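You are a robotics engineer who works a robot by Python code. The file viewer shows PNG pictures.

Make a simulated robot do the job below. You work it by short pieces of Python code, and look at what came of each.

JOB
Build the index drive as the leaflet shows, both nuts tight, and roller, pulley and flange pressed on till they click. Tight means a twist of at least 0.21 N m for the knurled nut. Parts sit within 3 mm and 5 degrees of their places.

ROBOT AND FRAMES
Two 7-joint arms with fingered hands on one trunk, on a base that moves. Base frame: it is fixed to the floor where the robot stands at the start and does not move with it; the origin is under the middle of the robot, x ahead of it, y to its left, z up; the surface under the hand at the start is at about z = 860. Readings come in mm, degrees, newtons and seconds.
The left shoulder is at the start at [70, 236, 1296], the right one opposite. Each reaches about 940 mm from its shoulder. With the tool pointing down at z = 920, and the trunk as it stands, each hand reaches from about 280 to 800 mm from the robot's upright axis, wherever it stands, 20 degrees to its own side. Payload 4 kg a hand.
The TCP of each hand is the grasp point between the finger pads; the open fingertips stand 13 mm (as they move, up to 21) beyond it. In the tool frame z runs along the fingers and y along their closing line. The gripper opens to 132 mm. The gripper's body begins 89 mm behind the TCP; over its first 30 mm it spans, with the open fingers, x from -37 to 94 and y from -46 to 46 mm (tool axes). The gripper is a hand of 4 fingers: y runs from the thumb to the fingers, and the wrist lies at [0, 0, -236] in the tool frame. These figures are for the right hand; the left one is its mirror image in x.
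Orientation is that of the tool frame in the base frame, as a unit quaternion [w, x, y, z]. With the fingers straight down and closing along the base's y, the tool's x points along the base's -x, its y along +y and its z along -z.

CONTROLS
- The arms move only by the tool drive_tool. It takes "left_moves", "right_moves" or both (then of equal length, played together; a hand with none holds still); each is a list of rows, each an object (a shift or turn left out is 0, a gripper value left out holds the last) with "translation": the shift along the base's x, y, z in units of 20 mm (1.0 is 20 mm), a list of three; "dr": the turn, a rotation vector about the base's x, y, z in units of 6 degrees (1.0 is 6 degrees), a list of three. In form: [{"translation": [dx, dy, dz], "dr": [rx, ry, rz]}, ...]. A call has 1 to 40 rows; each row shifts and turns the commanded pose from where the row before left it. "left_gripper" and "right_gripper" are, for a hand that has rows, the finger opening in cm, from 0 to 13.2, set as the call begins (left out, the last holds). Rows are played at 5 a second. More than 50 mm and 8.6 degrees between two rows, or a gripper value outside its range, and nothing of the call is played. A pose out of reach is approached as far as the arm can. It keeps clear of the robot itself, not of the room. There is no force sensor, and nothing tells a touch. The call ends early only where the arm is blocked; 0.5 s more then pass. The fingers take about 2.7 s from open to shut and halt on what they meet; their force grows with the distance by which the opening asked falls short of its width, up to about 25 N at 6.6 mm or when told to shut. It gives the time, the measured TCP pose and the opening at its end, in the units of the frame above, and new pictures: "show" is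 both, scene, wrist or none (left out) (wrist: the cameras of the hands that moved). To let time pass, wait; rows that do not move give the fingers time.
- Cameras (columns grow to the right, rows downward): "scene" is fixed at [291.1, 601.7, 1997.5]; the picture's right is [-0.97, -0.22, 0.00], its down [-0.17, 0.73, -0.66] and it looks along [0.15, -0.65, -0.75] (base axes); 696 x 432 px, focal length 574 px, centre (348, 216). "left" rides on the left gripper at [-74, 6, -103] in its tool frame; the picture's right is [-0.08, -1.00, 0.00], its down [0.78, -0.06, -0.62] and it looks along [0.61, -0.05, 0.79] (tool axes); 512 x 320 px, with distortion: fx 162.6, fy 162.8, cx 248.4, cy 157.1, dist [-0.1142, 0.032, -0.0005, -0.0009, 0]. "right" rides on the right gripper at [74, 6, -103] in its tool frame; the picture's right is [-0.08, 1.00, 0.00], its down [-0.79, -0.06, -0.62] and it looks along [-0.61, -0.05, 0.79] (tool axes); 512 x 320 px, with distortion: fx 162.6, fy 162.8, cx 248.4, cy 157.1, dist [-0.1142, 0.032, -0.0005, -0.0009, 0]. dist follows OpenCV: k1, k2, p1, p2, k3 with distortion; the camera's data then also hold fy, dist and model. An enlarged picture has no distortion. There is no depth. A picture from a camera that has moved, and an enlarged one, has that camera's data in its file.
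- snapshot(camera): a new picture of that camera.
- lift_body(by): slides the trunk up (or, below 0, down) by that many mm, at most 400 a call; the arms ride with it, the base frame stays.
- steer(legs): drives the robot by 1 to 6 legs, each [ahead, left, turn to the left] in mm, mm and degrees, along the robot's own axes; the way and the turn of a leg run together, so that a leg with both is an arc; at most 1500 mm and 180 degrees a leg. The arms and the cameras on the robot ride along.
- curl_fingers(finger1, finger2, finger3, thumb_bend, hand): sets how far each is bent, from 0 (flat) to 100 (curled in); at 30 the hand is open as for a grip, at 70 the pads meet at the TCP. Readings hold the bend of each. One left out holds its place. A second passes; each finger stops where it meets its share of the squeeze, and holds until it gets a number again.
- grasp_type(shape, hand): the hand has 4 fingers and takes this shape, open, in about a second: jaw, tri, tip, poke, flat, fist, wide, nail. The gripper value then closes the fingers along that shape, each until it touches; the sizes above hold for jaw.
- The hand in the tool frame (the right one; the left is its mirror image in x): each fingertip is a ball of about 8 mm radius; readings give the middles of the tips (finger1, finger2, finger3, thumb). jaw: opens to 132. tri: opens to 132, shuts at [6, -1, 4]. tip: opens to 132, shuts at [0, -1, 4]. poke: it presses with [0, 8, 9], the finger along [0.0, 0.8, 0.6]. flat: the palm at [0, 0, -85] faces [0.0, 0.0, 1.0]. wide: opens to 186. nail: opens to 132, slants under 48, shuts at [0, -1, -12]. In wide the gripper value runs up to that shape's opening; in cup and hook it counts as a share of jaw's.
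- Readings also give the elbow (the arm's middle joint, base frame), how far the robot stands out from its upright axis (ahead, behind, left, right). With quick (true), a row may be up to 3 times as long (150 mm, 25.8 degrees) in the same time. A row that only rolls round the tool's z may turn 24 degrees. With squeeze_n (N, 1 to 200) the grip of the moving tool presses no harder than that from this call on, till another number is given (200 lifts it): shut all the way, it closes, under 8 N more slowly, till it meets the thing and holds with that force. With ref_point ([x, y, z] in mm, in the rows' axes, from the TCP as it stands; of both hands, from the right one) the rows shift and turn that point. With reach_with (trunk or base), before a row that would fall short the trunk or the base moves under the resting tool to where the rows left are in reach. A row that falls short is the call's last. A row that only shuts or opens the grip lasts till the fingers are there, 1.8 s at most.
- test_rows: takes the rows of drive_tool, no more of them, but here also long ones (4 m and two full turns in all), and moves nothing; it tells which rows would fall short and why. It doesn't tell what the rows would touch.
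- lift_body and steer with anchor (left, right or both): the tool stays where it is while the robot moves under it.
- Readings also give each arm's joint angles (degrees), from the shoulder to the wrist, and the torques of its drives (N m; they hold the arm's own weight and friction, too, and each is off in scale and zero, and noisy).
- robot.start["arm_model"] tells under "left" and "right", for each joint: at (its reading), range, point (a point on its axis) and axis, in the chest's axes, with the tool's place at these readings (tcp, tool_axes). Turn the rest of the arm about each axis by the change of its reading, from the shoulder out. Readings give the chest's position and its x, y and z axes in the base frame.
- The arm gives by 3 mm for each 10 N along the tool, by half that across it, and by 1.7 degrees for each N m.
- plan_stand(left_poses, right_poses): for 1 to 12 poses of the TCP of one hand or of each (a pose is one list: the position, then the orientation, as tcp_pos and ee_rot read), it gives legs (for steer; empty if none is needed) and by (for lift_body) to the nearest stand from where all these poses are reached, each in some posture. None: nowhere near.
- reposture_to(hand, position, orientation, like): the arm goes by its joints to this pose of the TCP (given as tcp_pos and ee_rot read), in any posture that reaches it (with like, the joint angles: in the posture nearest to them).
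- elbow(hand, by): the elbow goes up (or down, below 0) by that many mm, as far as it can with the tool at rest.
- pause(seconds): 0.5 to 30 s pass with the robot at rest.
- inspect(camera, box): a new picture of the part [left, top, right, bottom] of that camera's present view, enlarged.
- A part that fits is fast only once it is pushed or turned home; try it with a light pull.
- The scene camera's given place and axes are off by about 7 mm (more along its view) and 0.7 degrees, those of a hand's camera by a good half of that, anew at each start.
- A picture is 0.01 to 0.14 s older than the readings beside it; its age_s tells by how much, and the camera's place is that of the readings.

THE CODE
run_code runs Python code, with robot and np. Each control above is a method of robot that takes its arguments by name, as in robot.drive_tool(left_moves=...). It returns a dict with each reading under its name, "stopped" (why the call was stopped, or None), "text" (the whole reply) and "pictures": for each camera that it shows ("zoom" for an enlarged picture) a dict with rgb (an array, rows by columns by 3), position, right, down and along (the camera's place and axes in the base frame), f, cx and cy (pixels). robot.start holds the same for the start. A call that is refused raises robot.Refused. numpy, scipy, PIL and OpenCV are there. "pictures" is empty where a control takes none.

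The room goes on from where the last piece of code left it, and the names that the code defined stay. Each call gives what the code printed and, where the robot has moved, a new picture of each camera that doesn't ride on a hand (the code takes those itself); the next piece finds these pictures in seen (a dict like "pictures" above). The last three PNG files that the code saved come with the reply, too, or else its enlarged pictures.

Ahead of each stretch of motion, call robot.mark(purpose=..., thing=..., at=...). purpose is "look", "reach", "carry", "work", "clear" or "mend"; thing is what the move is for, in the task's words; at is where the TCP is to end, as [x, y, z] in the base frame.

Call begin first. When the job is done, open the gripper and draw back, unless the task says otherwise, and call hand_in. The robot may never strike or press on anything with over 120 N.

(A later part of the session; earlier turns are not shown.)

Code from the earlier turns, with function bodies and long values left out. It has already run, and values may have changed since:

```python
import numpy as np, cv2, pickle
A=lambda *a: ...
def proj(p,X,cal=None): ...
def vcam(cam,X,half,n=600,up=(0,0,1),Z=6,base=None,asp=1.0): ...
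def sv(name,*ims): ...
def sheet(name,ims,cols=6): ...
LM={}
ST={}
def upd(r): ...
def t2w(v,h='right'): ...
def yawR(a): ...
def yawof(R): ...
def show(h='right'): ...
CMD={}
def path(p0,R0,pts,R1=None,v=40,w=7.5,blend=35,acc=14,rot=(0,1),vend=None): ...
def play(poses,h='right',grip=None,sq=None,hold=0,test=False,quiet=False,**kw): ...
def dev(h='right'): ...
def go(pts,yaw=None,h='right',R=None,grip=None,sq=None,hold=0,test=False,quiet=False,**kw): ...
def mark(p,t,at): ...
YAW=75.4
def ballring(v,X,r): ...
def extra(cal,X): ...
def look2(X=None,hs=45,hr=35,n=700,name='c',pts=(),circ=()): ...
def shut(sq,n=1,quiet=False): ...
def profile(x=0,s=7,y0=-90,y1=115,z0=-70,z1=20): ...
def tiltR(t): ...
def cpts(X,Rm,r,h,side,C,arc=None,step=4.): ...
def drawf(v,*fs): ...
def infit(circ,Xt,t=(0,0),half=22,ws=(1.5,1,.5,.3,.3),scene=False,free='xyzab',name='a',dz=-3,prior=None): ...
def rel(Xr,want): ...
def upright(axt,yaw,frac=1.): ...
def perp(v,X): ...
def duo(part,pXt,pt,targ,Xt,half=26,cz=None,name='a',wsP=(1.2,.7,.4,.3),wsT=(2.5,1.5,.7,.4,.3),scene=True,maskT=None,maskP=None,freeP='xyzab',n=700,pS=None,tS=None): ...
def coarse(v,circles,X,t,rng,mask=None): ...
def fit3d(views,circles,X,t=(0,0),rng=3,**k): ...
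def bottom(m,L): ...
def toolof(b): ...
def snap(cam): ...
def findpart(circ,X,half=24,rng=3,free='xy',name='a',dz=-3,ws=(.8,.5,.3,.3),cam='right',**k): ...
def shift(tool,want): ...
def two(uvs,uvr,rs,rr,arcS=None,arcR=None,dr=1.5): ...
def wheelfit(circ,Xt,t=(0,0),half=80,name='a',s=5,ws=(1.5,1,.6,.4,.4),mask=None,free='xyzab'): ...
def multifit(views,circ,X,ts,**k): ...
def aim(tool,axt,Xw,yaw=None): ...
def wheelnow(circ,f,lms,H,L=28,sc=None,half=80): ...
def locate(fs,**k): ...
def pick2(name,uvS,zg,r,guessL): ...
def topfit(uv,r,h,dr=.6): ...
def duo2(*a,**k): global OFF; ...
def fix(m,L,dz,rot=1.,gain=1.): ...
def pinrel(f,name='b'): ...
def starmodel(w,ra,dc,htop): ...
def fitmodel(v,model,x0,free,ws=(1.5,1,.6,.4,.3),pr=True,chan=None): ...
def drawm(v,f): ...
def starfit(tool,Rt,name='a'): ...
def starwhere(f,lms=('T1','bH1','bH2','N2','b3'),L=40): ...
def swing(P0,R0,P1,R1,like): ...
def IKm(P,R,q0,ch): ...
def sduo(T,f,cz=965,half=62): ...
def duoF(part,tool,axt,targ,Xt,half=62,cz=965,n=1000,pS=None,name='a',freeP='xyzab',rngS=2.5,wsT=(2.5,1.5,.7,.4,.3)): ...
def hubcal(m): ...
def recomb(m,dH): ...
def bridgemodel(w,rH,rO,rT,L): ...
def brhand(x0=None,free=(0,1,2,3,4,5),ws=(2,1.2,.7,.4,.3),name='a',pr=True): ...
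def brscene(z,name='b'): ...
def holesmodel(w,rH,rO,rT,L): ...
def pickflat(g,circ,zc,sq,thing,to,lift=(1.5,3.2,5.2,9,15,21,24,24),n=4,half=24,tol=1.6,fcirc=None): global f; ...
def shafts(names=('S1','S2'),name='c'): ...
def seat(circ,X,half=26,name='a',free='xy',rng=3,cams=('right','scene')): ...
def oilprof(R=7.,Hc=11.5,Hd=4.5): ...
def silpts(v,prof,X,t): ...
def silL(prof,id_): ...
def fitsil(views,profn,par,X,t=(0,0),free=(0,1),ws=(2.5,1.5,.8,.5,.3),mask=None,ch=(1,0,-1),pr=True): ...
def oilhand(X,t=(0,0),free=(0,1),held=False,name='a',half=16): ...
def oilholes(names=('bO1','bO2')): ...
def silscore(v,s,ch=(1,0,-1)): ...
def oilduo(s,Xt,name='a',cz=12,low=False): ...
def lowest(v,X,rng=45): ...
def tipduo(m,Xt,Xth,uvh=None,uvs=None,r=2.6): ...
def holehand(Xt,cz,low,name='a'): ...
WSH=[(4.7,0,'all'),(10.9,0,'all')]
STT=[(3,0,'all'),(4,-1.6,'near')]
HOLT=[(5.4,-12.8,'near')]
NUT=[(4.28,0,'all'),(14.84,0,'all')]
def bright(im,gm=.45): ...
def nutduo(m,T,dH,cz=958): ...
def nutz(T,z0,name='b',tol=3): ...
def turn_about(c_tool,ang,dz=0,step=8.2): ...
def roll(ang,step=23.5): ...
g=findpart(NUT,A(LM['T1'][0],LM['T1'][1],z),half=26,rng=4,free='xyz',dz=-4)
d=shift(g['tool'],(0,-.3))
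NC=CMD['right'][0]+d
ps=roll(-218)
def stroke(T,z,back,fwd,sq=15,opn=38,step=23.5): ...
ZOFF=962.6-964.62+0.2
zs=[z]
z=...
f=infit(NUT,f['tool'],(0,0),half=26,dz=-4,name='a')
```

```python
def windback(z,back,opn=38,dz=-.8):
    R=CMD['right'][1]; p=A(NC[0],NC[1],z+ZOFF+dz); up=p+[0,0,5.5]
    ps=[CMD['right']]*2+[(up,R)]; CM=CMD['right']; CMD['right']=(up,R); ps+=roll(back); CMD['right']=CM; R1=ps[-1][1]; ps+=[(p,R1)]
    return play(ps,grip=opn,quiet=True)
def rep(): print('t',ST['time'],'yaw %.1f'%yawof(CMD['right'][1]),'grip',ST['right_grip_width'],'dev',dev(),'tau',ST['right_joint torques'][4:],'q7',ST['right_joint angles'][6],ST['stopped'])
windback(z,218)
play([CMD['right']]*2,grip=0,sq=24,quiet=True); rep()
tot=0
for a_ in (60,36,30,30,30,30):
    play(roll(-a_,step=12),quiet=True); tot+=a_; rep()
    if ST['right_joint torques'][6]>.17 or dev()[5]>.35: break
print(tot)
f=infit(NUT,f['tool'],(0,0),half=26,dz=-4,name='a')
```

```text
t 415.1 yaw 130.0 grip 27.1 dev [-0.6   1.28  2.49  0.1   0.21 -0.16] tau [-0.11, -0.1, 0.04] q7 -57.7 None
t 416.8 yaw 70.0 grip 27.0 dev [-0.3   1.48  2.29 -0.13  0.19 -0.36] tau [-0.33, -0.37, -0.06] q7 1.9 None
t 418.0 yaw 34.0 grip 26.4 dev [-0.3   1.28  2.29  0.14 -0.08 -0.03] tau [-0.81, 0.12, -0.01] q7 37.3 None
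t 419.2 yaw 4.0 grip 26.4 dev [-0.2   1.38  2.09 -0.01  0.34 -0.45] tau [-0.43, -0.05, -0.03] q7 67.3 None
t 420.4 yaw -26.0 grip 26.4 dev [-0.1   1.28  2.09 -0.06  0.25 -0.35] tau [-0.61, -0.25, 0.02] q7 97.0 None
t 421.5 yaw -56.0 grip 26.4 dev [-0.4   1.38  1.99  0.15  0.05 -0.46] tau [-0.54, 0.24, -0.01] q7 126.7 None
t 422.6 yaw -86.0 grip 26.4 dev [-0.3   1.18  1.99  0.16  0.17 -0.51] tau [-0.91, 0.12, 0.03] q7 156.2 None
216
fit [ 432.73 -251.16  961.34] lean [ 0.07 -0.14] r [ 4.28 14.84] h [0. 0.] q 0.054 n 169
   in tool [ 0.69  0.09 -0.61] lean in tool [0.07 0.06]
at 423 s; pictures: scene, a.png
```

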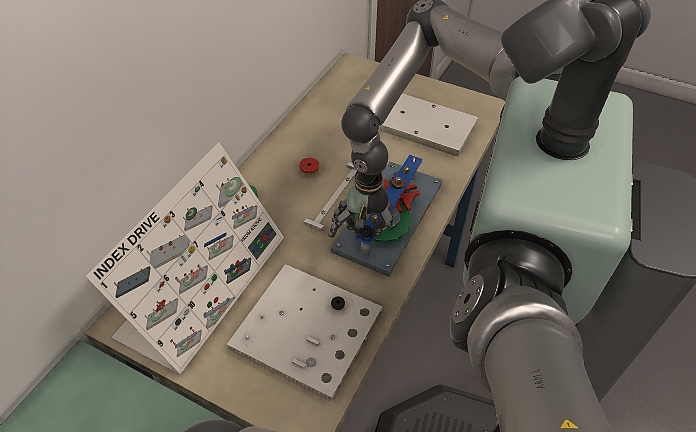

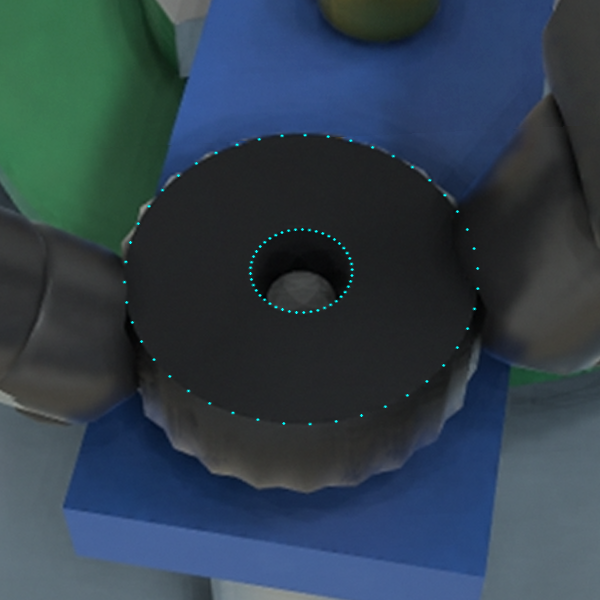

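```python
z=nutz(LM['T1'],960.9,tol=1.5)
b=snap('left'); print(b['position'],b['along'],proj(b,LM['T1']))
sv('c',cv2.resize(b['rgb'],None,fx=2,fy=2))
```

```text
nut top 960.84 x off -0.0
[ 511.1  537.  1318.3] [-0.58 -0.2  -0.79] [465.79 166.58]
at 423 s; pictures: b.png, c.png
```

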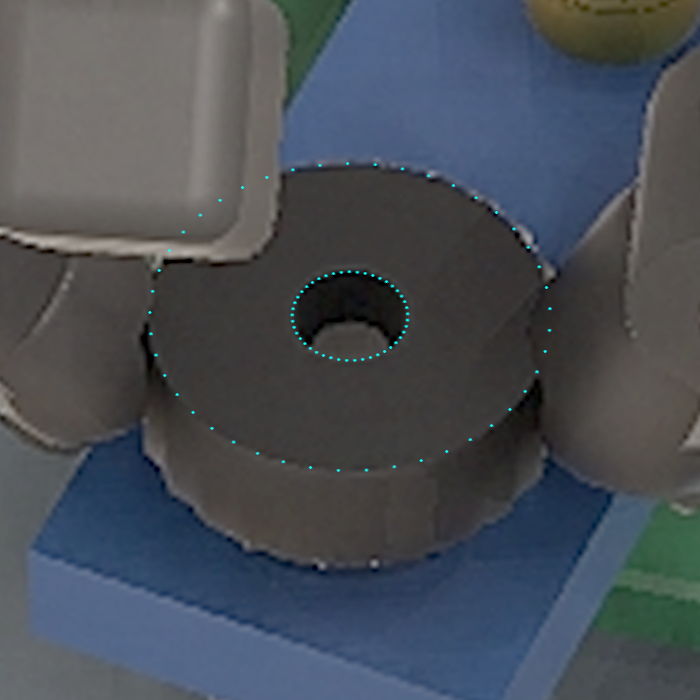

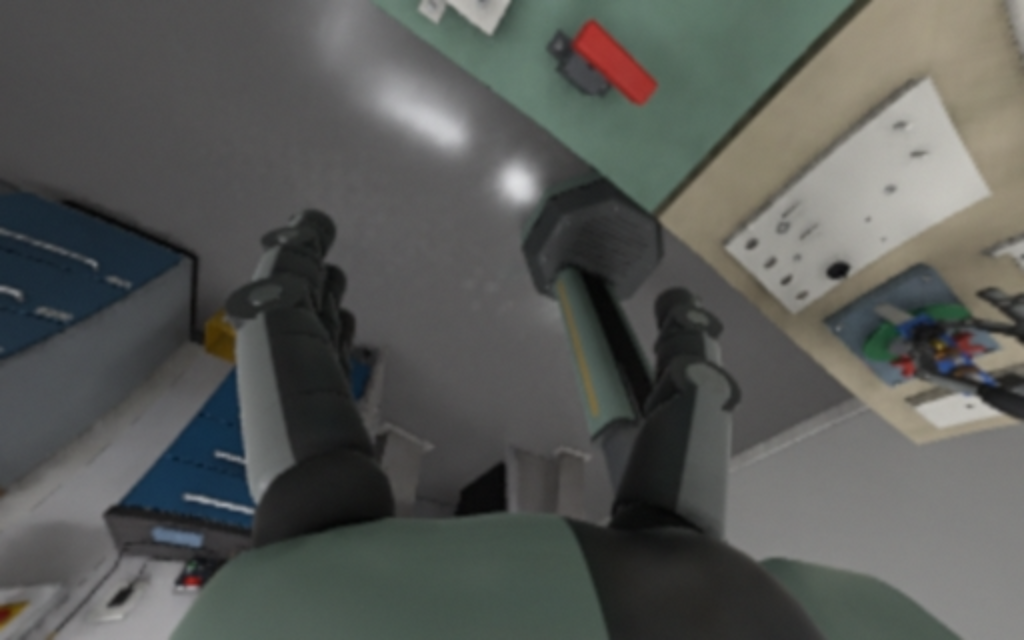

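```python
windback(z,218)
play([CMD['right']]*2,grip=0,sq=24,quiet=True); rep()
tot=0
for a_ in (36,)*6:
    play(roll(-a_,step=15),quiet=True); tot+=a_; rep()
    if ST['right_joint torques'][6]>.15 or dev()[5]>.2: break
print(tot)
f=infit(NUT,f['tool'],(0,0),half=26,dz=-4,name='a')
```

```text
t 428.1 yaw 132.0 grip 26.6 dev [-0.9   0.98  1.28 -0.    0.   -0.16] tau [-0.19, 0.03, -0.05] q7 -59.2 None
t 429.4 yaw 96.0 grip 26.3 dev [-0.9   0.98  1.28 -0.08 -0.09 -0.32] tau [-0.59, -0.35, -0.06] q7 -24.0 None
t 430.6 yaw 60.0 grip 26.3 dev [-0.8   1.28  1.18  0.    0.   -0.16] tau [-0.52, -0.42, -0.02] q7 11.7 None
t 431.8 yaw 24.0 grip 26.5 dev [-0.7   1.38  0.98  0.    0.   -0.23] tau [-0.75, 0.11, 0.09] q7 46.9 None
t 433.0 yaw -12.0 grip 26.5 dev [-0.2   1.08  0.48  0.14  0.22 -0.63] tau [-0.88, 0.15, -0.01] q7 82.8 None
t 434.1 yaw -48.0 grip 26.5 dev [-0.    0.88  0.38 -0.1   0.05 -0.52] tau [-1.1, -0.06, 0.0] q7 118.6 None
t 435.2 yaw -84.0 grip 26.4 dev [-0.2   0.78  0.58 -0.08 -0.09 -0.49] tau [-0.28, 0.44, -0.02] q7 154.6 None
216
fit [ 432.86 -251.11  961.31] lean [ 0.17 -0.5 ] r [ 4.28 14.84] h [0. 0.] q 0.038 n 168
   in tool [ 0.74 -0.08 -1.2 ] lean in tool [-0.54  0.24]
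at 435 s; pictures: scene, a.png
```

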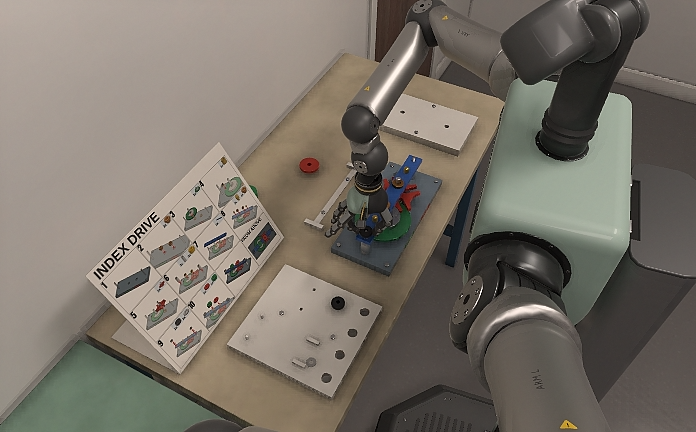

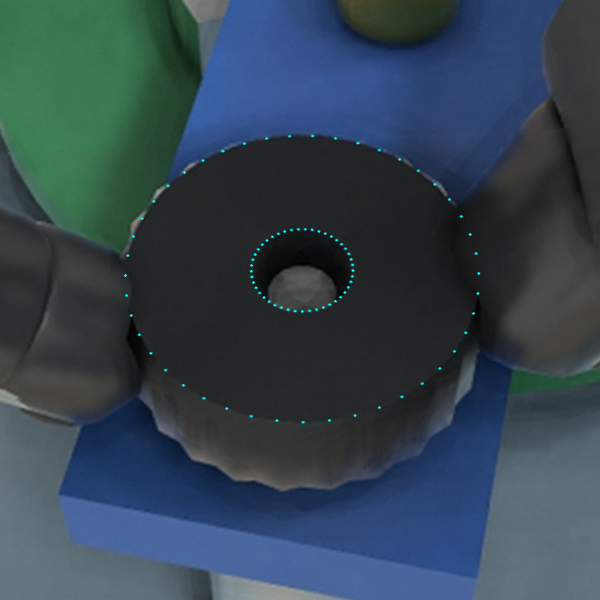

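```python
z=nutz(LM['T1'],960.1,tol=1.5)
b=snap('scene'); ims=[]
v=vcam('scene',LM['N2']-[0,0,6],24,600,base=b); fn=fit3d([v],NUT,LM['N2'],free='xy',rng=2,ws=(.8,.4,.3)); ims.append(bright(drawf(v,fn),.6))
bh=snap('right'); vh=vcam('right',A(LM['T1'][0],LM['T1'][1],952),30,800,base=bh); ims.append(bright(vh['rgb'],.6))
sv('a',*ims)
```

```text
nut top 960.09 x off -0.02
fit [462.97 -87.48 891.34] lean [0. 0.] r [ 4.28 14.84] h [0. 0.] q 0.045 n 172
at 435 s; pictures: b.png, a.png
```

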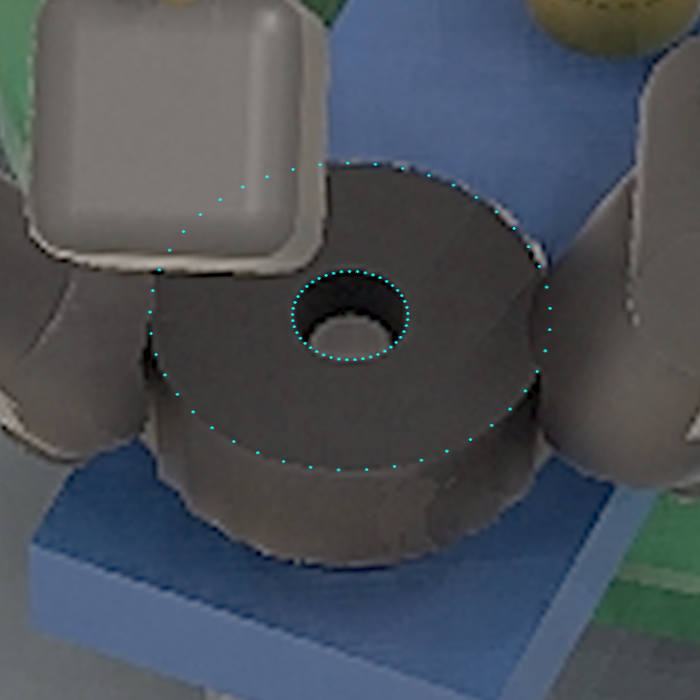

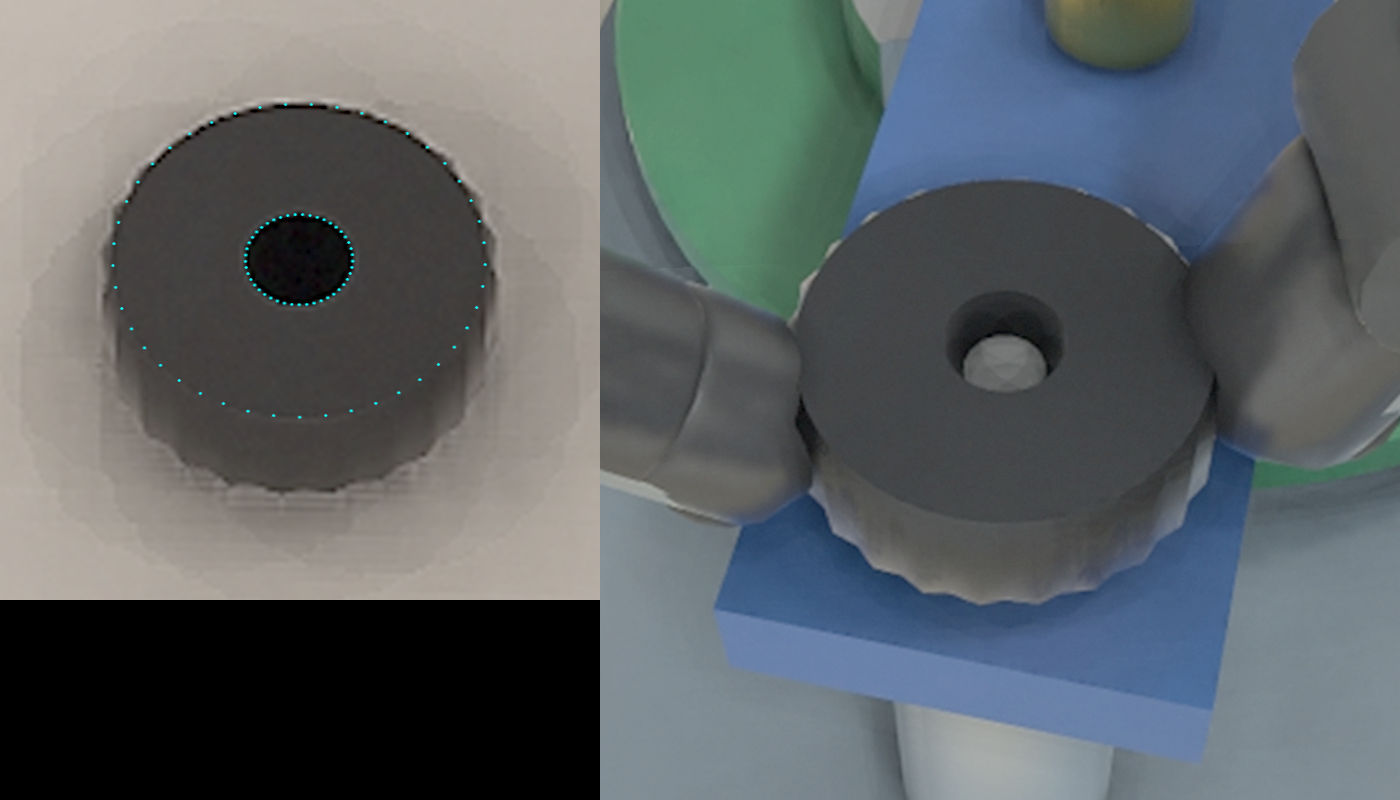

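```python
windback(z,214)
play([CMD['right']]*2,grip=0,sq=24,quiet=True); rep()
tot=0
for a_ in (45,30,30,36,36,36):
    play(roll(-a_,step=15),quiet=True); tot+=a_; rep()
    if ST['right_joint torques'][6]>.15 or dev()[5]>.2: break
print(tot)
f=infit(NUT,f['tool'],(0,0),half=26,dz=-4,name='a')
```

```text
t 440.6 yaw 130.0 grip 26.7 dev [-1.7   0.68  0.43  0.05  0.1  -0.31] tau [-0.07, -0.03, -0.04] q7 -58.4 None
t 441.8 yaw 85.0 grip 26.4 dev [-1.7   1.08  0.43 -0.09 -0.24 -0.43] tau [-0.15, -0.52, -0.12] q7 -13.8 None
t 442.6 yaw 55.0 grip 26.2 dev [-1.7   1.18  0.33 -0.    0.26 -0.33] tau [-0.86, -0.28, -0.02] q7 15.6 None
t 443.3 yaw 25.0 grip 26.2 dev [-0.1   1.58 -0.67  0.14 -0.09 -0.4 ] tau [-0.32, -0.6, 0.08] q7 45.2 None
t 444.5 yaw -11.0 grip 25.9 dev [-0.1   1.58 -0.57  0.01  0.11 -0.14] tau [-0.59, -0.1, 0.23] q7 80.7 None
141
fit [ 432.48 -251.75  959.75] lean [-0.16  0.12] r [ 4.28 14.84] h [0. 0.] q 0.037 n 172
   in tool [ 0.21 -0.2  -1.45] lean in tool [0.25 0.14]
at 444 s; pictures: scene, a.png
```

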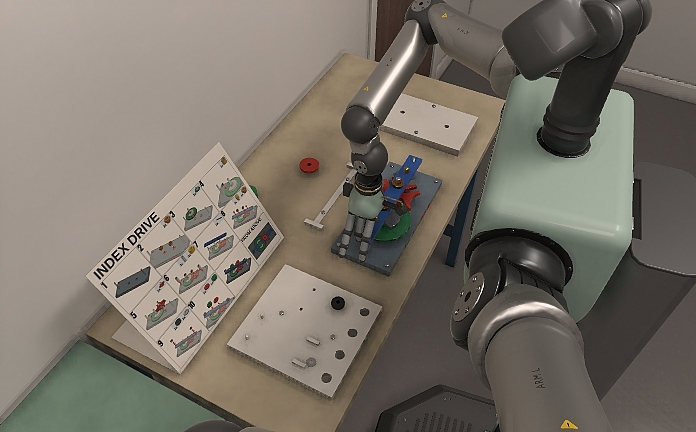

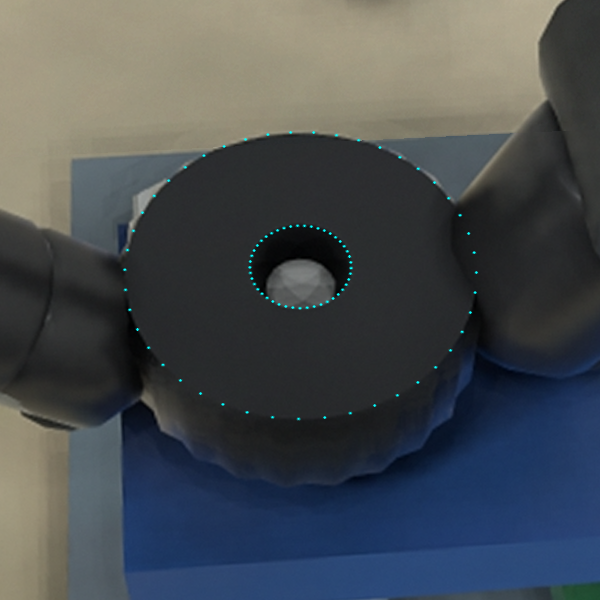

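```python
ims=[]
def knurlview():
    b=snap('right'); X=t2w([0,0,6]); return bright(vcam('right',X,24,500,base=b)['rgb'],.5)
ims.append(knurlview())
for i in range(4):
    play(roll(-12,step=6),quiet=True); rep(); ims.append(knurlview())
    if ST['right_joint torques'][6]>.42: break
sheet('a',ims,3)
```

```text
t 445.2 yaw -23.0 grip 25.8 dev [-0.1   1.68 -0.57 -0.4   0.32  0.16] tau [-0.43, -0.15, 0.28] q7 92.7 None
t 445.9 yaw -35.0 grip 25.5 dev [-0.1   1.58 -0.27 -0.03 -0.11  0.09] tau [-0.85, 0.16, 0.37] q7 104.1 None
t 447.0 yaw -47.0 grip 25.2 dev [-3.5   3.08  1.33  0.09  0.21 -0.03] tau [-1.67, -1.84, 0.18] q7 116.3 None
t 447.8 yaw -59.0 grip 25.1 dev [-2.2   1.78  0.63  0.21  0.14  0.02] tau [-1.37, -1.39, 0.18] q7 128.7 None
at 448 s; pictures: scene, a.png
```

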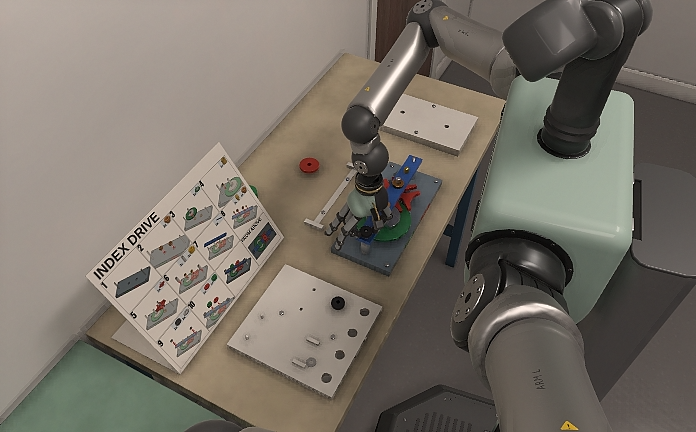

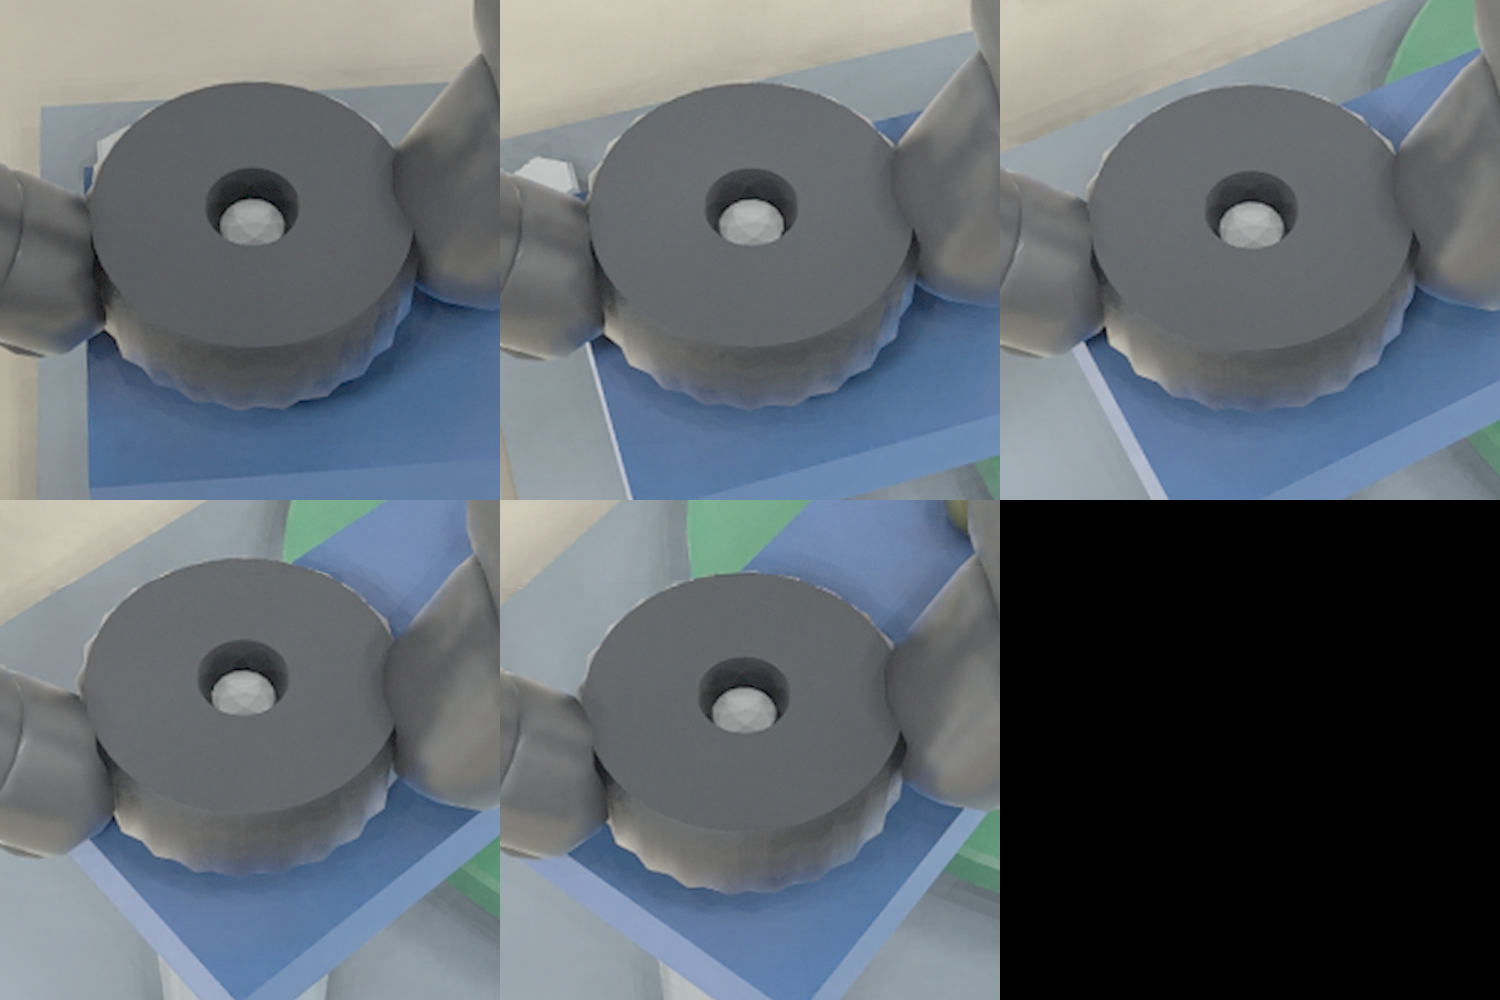

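```python
z=nutz(LM['T1'],959.6,tol=1.5); print('turned in this stroke',(960.09-z)/1.25*360)
show()
```

```text
nut top 959.56 x off 0.02
turned in this stroke 152.13160854247326
t 447.8 right [ 431.09 -248.81  960.28] yaw -59.11 z-axis [-0.09  0.15] grip 25.1 tip stop None
   tips [[23.4, 77.3, 4.2], [-0.2, 20.7, 4.5], [-22.7, 86.8, -0.3], [0.0, -22.2, 3.3]] bend [27.0, 63.0, 16.0, 62.0]
   q [80.3, 46.6, -107.6, 124.1, -72.6, -19.2, 128.7] tau [14.9, 1.88, 6.49, 0.86, -1.37, -1.39, 0.18] elbow [359.4, -511.4, 1360.2]
at 448 s; pictures: b.png
```

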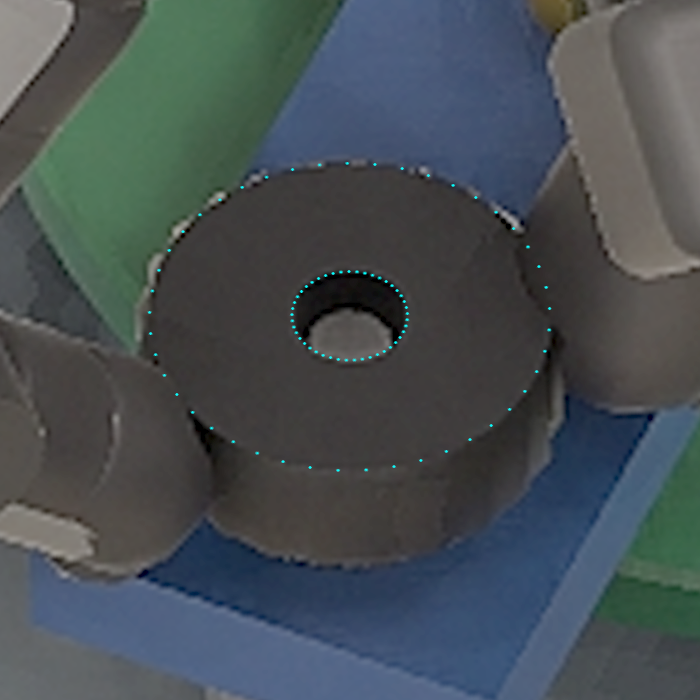

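```python
p0=CMD['right'][0].copy()
mark('clear','knurled nut',p0+[0,0,35])
play([],grip=40,hold=2,quiet=True)
H=A(486.2+1,63.1+2.5,896)
ps=path(*CMD['right'],[p0+[0,0,42],H+[-8,-45,85],H+[0,0,42]],yawR(45),v=40,blend=[10,40],rot=(.08,1),w=8.4)
r=play(ps,test=True)
print(np.round([np.r_[p,yawof(R)] for p,R in ps]))
if 'every row' in r['text']:
    mark('reach','washer',[H[0],H[1],872])
    play(ps,quiet=True)
    upd(robot.grasp_type(shape='nail',hand='right'))
    go(H,grip=31,v=6,acc=3,hold=2)
    g=findpart(WSH,LM['W1']+[0,2,0],half=24,rng=5,free='xyz',dz=0)
    a,b=look2(LM['W1'],hs=90,hr=55)
```

```text
17 every row is in reach
right fingertips at the last pose, as now bent (base frame): [[398.0, 123.0, 950.0], [466.0, 86.0, 933.0], [431.0, 154.0, 948.0], [507.0, 45.0, 936.0]]
[[ 435. -252.  962.  -59.]
 [ 435. -252.  976.  -59.]
 [ 435. -249.  998.  -55.]
 [ 439. -223.  997.  -47.]
 [ 444. -196.  996.  -39.]
 [ 448. -170.  994.  -31.]
 [ 452. -144.  992.  -24.]
 [ 456. -118.  990.  -16.]
 [ 461.  -92.  989.   -8.]
 [ 465.  -66.  987.    0.]
 [ 469.  -40.  985.    8.]
 [ 474.  -14.  983.   16.]
 [ 478.   11.  977.   24.]
 [ 482.   35.  965.   32.]
 [ 485.   52.  951.   39.]
 [ 487.   62.  941.   44.]
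 [ 487.   66.  938.   45.]]
t 456.9 right [486.4  66.2 898.4] yaw 44.56 z-axis [ 0.19 -0.17] grip 32.4 nail stop None
   tips [[23.7, 102.7, -11.0], [-0.1, 23.6, -11.6], [-22.9, 103.0, -13.0], [0.5, -26.5, -11.4]] bend [1.0, 65.0, 1.0, 50.0]
   q [79.4, -12.6, -117.5, 80.0, -63.6, -6.3, 43.2] tau [15.73, -2.58, 7.75, 0.53, -0.01, 0.03, 0.01] elbow [459.5, -188.0, 1340.9]
   dev [-0.8   0.6   2.4  -0.17 -0.19 -0.44]
fit [485.23  64.85 877.88] lean [0. 0.] r [ 4.7 10.9] h [0. 0.] q 0.040 n 123
   in tool [ 1.56 -0.58 19.54] tcp [485.95  66.43 897.42] cmd [487.2  65.6 896. ]
at 457 s; pictures: scene, a.png, c.png
```

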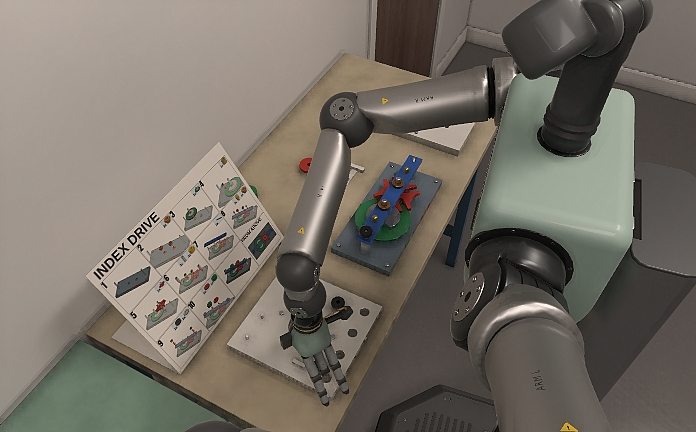

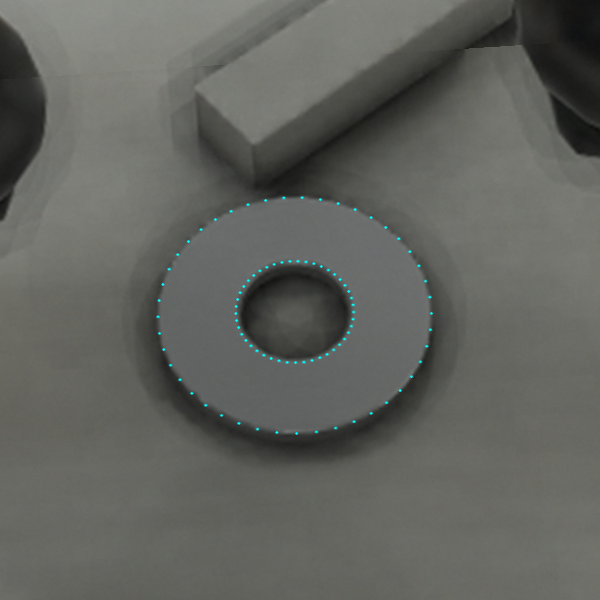

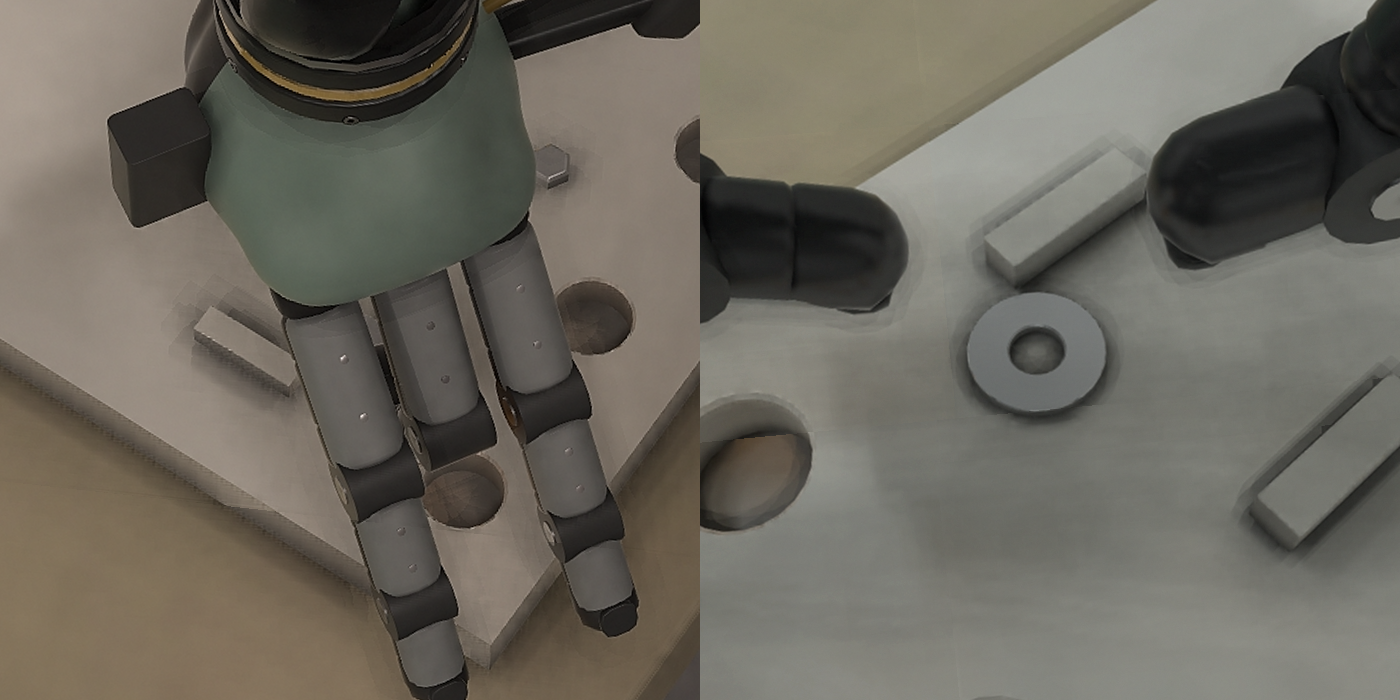

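```python
d=shift(g['tool'],(-.2,-.9)); p=CMD['right'][0]+d
go([p+[0,0,-10],A(p[0],p[1],871.2)],v=9,acc=5,blend=6,hold=1)
g=findpart(WSH,g['X'],half=24,rng=3,free='xyz',dz=0,name='b')
if abs(g['tool'][0]+.3)<1.3 and abs(g['tool'][1]+1)<2 and g['tool'][2]<-2:
    shut(5,1)
    p=CMD['right'][0].copy(); R=CMD['right'][1]
    mark('carry','washer',LM['T2'])
    play([(p+[0,0,z],R) for z in (4,10,18,24,24)])
    f=infit(WSH,g['tool'],(0,0),half=22,scene=False,dz=0,ws=(2,1.2,.7,.4,.3))
```

```text
t 458.2 right [484.9  65.7 873.6] yaw 44.56 z-axis [ 0.19 -0.17] grip 32.4 nail stop None
   tips [[22.9, 99.8, -10.9], [-0.1, 23.6, -11.6], [-22.8, 102.2, -11.5], [-0.7, -24.8, -12.8]] bend [1.0, 65.0, 2.0, 50.0]
   q [74.7, -12.3, -116.6, 76.3, -64.0, -9.5, 39.4] tau [15.09, -4.94, 7.65, 1.22, 0.06, 0.0, -0.05] elbow [456.8, -185.5, 1314.2]
   dev [-0.82  1.11  2.4  -0.17 -0.19 -0.44]
fit [484.62  63.94 878.38] lean [0. 0.] r [ 4.7 10.9] h [0. 0.] q 0.057 n 139
   in tool [ 0.21 -1.09 -5.  ] tcp [484.02  64.85 873.37] cmd [485.72  64.59 871.2 ]
t 458.9 right [485.   65.6 873.5] yaw 44.56 z-axis [ 0.19 -0.17] grip 23.7 nail stop None
   tips [[22.9, 99.8, -10.9], [-0.1, 18.2, -11.2], [-22.8, 102.2, -11.5], [1.1, -21.0, -13.1]] bend [1.0, 70.0, 2.0, 53.0]
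   q [74.7, -12.3, -116.7, 76.3, -64.0, -9.5, 39.5] tau [14.65, -4.65, 7.67, 1.59, 0.13, 0.14, 0.01] elbow [456.8, -185.5, 1314.2]
   dev [-0.72  1.01  2.3  -0.17 -0.19 -0.44]
t 460.4 right [484.5  66.4 896.9] yaw 44.56 z-axis [ 0.19 -0.17] grip 14.8 nail stop None
   tips [[23.4, 86.2, -1.0], [0.6, 13.6, -11.1], [-23.3, 86.4, -1.8], [0.3, -19.1, -11.4]] bend [17.0, 72.0, 17.0, 54.0]
   q [76.9, -11.4, -114.4, 79.5, -66.4, -9.0, 41.4] tau [16.13, -4.67, 7.85, 1.18, -0.04, 0.02, 0.02] elbow [461.0, -192.1, 1328.2]
   dev [-1.22  1.81  1.7  -0.17 -0.19 -0.44]
fit [488.69  67.68 897.57] lean [-0.85 -2.04] r [ 4.7 10.9] h [0. 0.] q 0.059 n 136
   in tool [-3.49 -2.27  0.2 ] lean in tool [ 2.   -0.98]
at 460 s; pictures: scene, b.png, a.png
```

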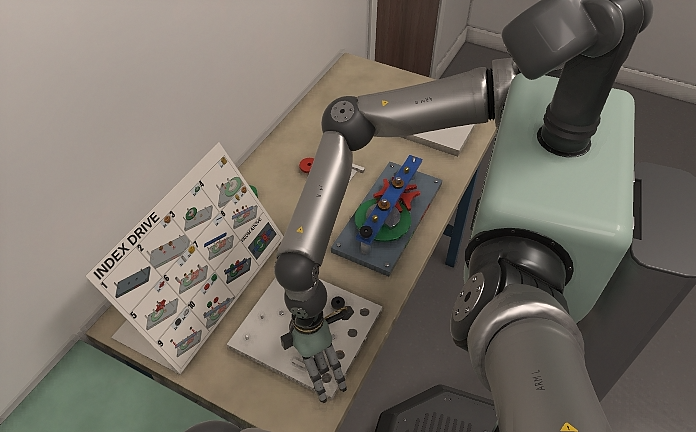

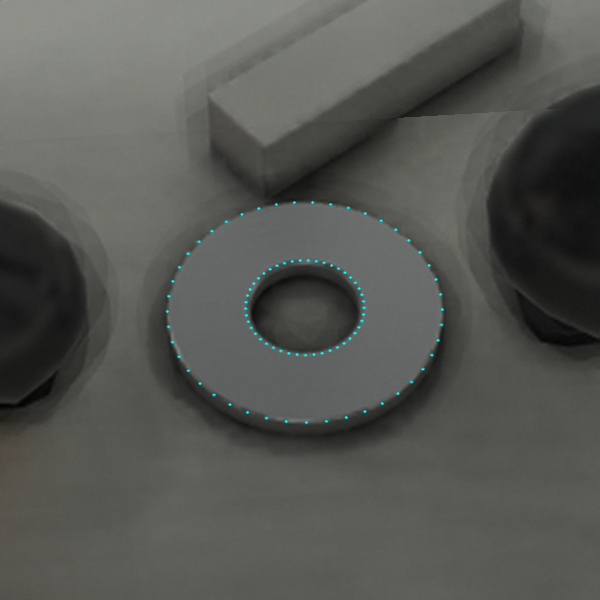

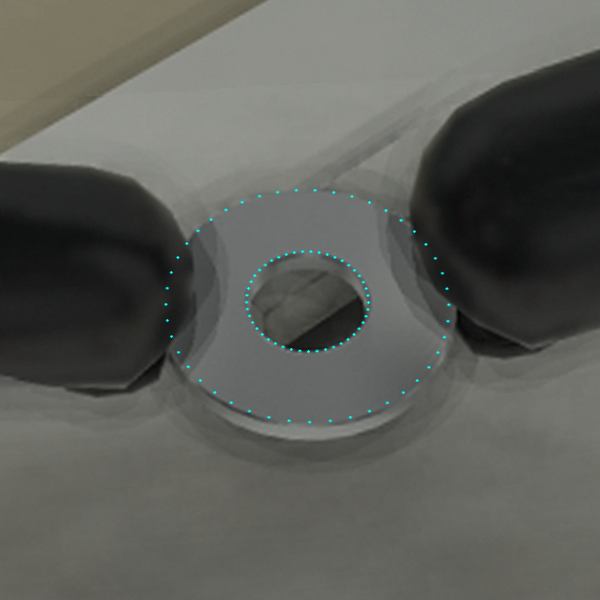

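```python
f=infit(WSH,A(.4,-2.3,-4.3),(0,0),half=22,dz=0,ws=(.8,.5,.3),free='xyab',name='b')
Rp=yawR(YAW)
P=LM['T2']+[0,0,2+24]-Rp@f['tool']+[1.5,1.2,-1.5]
p0=CMD['right'][0]
ps=path(*CMD['right'],[p0+[-5,-40,100],P+[20,55,20],P],Rp,v=42,acc=8,blend=[65,25],rot=(.1,.8),w=8.4)
print(np.round([np.r_[p,yawof(R)] for p,R in ps]))
r=play(ps,test=True)
if 'every row' in r['text']:
    mark('carry','washer',P)
    play(ps,hold=1)
    m=duoF(WSH,f['tool'],f['axt'],STT[:1],LM['T2'],half=28,cz=968,n=800,rngS=4,wsT=(1.2,.7,.4,.3)); print('bottom',bottom(m,2))
```

```text
fit [485.94  65.73 902.07] lean [1.9  0.74] r [ 4.7 10.9] h [0. 0.] q 0.053 n 146
   in tool [-0.17 -1.75 -4.3 ] lean in tool [-1.91 -0.93]
[[ 486.   63.  899.   45.]
 [ 485.   59.  909.   45.]
 [ 484.   52.  927.   45.]
 [ 483.   41.  951.   45.]
 [ 479.   19.  977.   47.]
 [ 472.  -16.  993.   49.]
 [ 465.  -54.  995.   52.]
 [ 457.  -93.  996.   55.]
 [ 449. -132.  996.   57.]
 [ 441. -171.  996.   60.]
 [ 433. -210.  996.   62.]
 [ 425. -249.  996.   65.]
 [ 417. -288.  996.   68.]
 [ 409. -327.  996.   70.]
 [ 401. -366.  996.   73.]
 [ 393. -405.  997.   75.]
 [ 386. -443.  997.   75.]
 [ 378. -476.  994.   75.]
 [ 370. -501.  988.   75.]
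 [ 364. -518.  982.   75.]
 [ 360. -528.  978.   75.]
 [ 359. -531.  977.   75.]]
22 every row is in reach
right fingertips at the last pose, as now bent (base frame): [[268.0, -530.0, 977.0], [344.0, -527.0, 988.0], [280.0, -486.0, 978.0], [376.0, -535.0, 989.0]]
t 465.8 right [ 357.1 -531.4  976.7] yaw 75.21 z-axis [ 0.07 -0.09] grip 14.6 nail stop None
   tips [[22.7, 81.5, 2.0], [0.6, 13.6, -11.1], [-22.7, 82.5, 1.1], [0.3, -19.1, -11.4]] bend [22.0, 72.0, 22.0, 54.0]
   q [101.5, 92.5, -126.1, 115.6, -67.7, -11.0, -60.1] tau [6.18, -3.99, 8.11, 1.87, -0.16, -0.23, 0.03] elbow [103.5, -602.8, 1401.6]
   dev [-1.8  -0.39 -0.03 -0.09 -0.07 -0.19]
 hand part  fit [ 359.12 -529.12  978.79] lean [ 0.71 -0.49] r [ 4.7 10.9] h [0. 0.] q 0.040 n 158
 hand targetfit [ 358.83 -531.85  956.12] lean [0. 0.] r [3.] h [0.] q 0.034 n 88
 scene part fit [ 358.74 -535.36  979.2 ] lean [ 0.71 -0.49] r [ 4.7 10.9] h [0. 0.] q 0.089 n 132
 D hand [ 0.29  2.72 22.67] scene [-0.4  -2.87 22.67] both [-0.64  0.62 25.77] lean [ 0.71 -0.48] tool [-1.6  -2.29 -2.47]
bottom [-0.66  0.64 23.77]
at 466 s; pictures: scene, b.png, a.png
```

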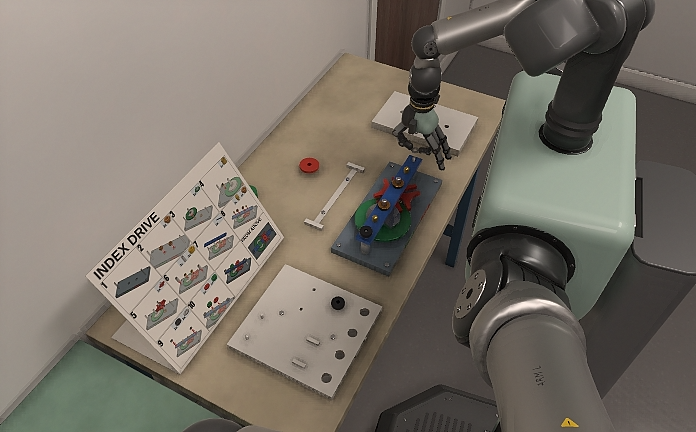

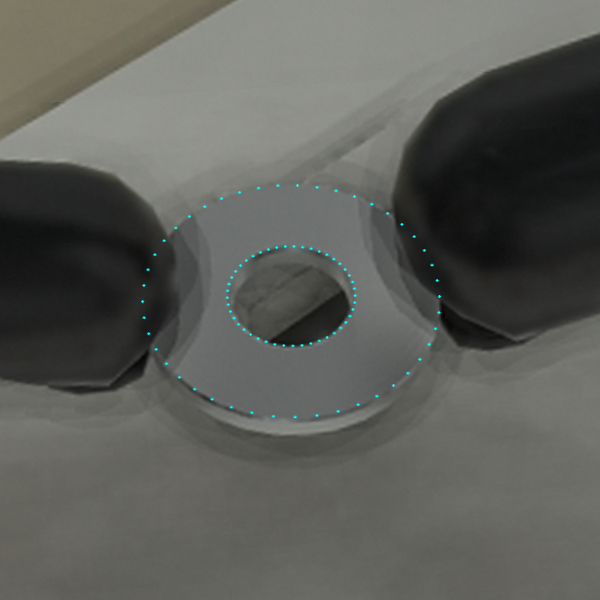

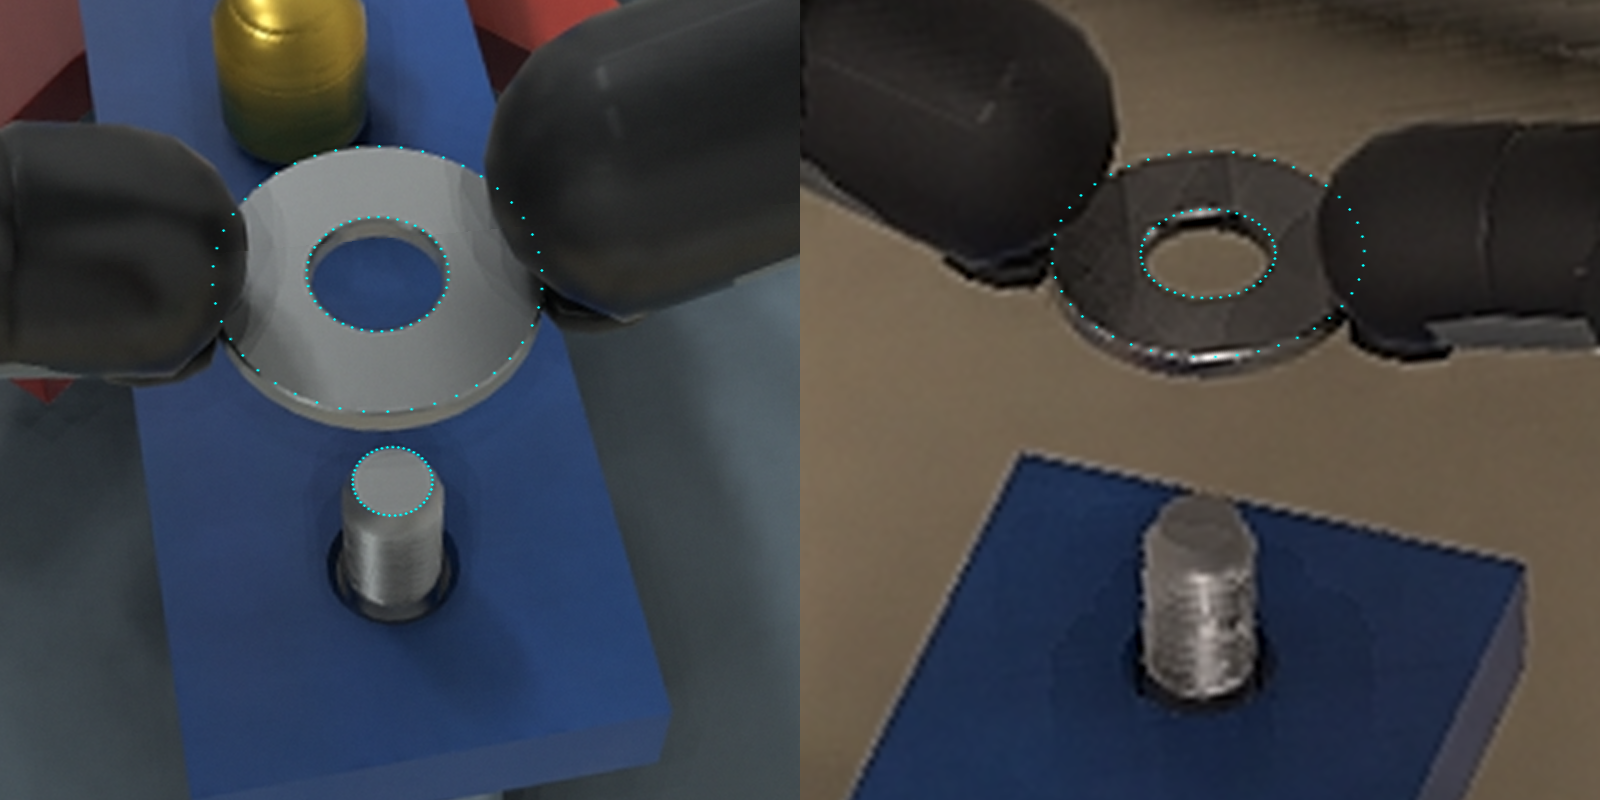

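```python
ft=m['ft']; fh=fit3d([m['vh']],HOLT,ft['X'],free='xy',rng=1.5,ws=(.6,.4,.3)); dH=fh['X']-ft['X']; print(dH)
p,R=fix(m,2,-20.8,rot=0)
mark('carry','washer',p+[0,0,-14])
go([p+[0,0,10],p],R=R,v=8,acc=4,blend=6,hold=1)
m=duoF(WSH,m['tool'],m['axt'],HOLT,LM['T2'],half=24,cz=954,n=800,rngS=4,wsT=(.8,.5,.4,.3),name='b')
recomb(m,dH); bt=bottom(m,2); print('bottom',bt)
if np.hypot(*bt[:2])<1.2 and 1<bt[2]<5:
    p=CMD['right'][0]-[bt[0],bt[1],0]; R=CMD['right'][1]; L=bt[2]+11.3
    play([(p+[0,0,-z],R) for z in (1.2,3,5,7.5,10.5,13,L,L)])
    a,b=look2(LM['T2']+[0,0,-8],hs=24,hr=24)
```

```text
fit [ 358.85 -531.73  956.12] lean [0. 0.] r [5.4] h [-12.8] q 0.082 n 37
[0.02 0.12 0.  ]
t 467.0 right [ 358.7 -529.3  957.2] yaw 75.05 z-axis [-0.09 -0.07] grip 14.6 nail stop None
   tips [[22.7, 81.5, 2.0], [0.6, 13.6, -11.1], [-22.7, 82.5, 1.1], [0.3, -19.1, -11.4]] bend [22.0, 72.0, 22.0, 54.0]
   q [98.8, 90.5, -127.9, 113.8, -63.0, -11.5, -60.6] tau [6.11, -3.19, 7.55, 2.01, 0.0, -0.06, -0.09] elbow [118.5, -601.3, 1401.9]
   dev [-0.87  2.34  1.27 -0.07  0.09 -0.35]
 hand part  fit [ 359.56 -530.1   959.3 ] lean [ 0.71 -0.55] r [ 4.7 10.9] h [0. 0.] q 0.033 n 151
 hand targetfit [ 358.77 -533.82  957.78] lean [0. 0.] r [5.4] h [-12.8] q 0.079 n 38
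 scene part fit [ 359.03 -535.74  958.05] lean [ 0.71 -0.55] r [ 4.7 10.9] h [0. 0.] q 0.099 n 139
 D hand [0.79 3.72 1.52] scene [-0.11 -3.26  1.52] both [-0.39  1.07  5.45] lean [ 0.71 -0.55] tool [-1.69 -2.34 -2.13]
bottom [-0.42  1.15  3.52]
at 467 s; pictures: scene, b.png
```

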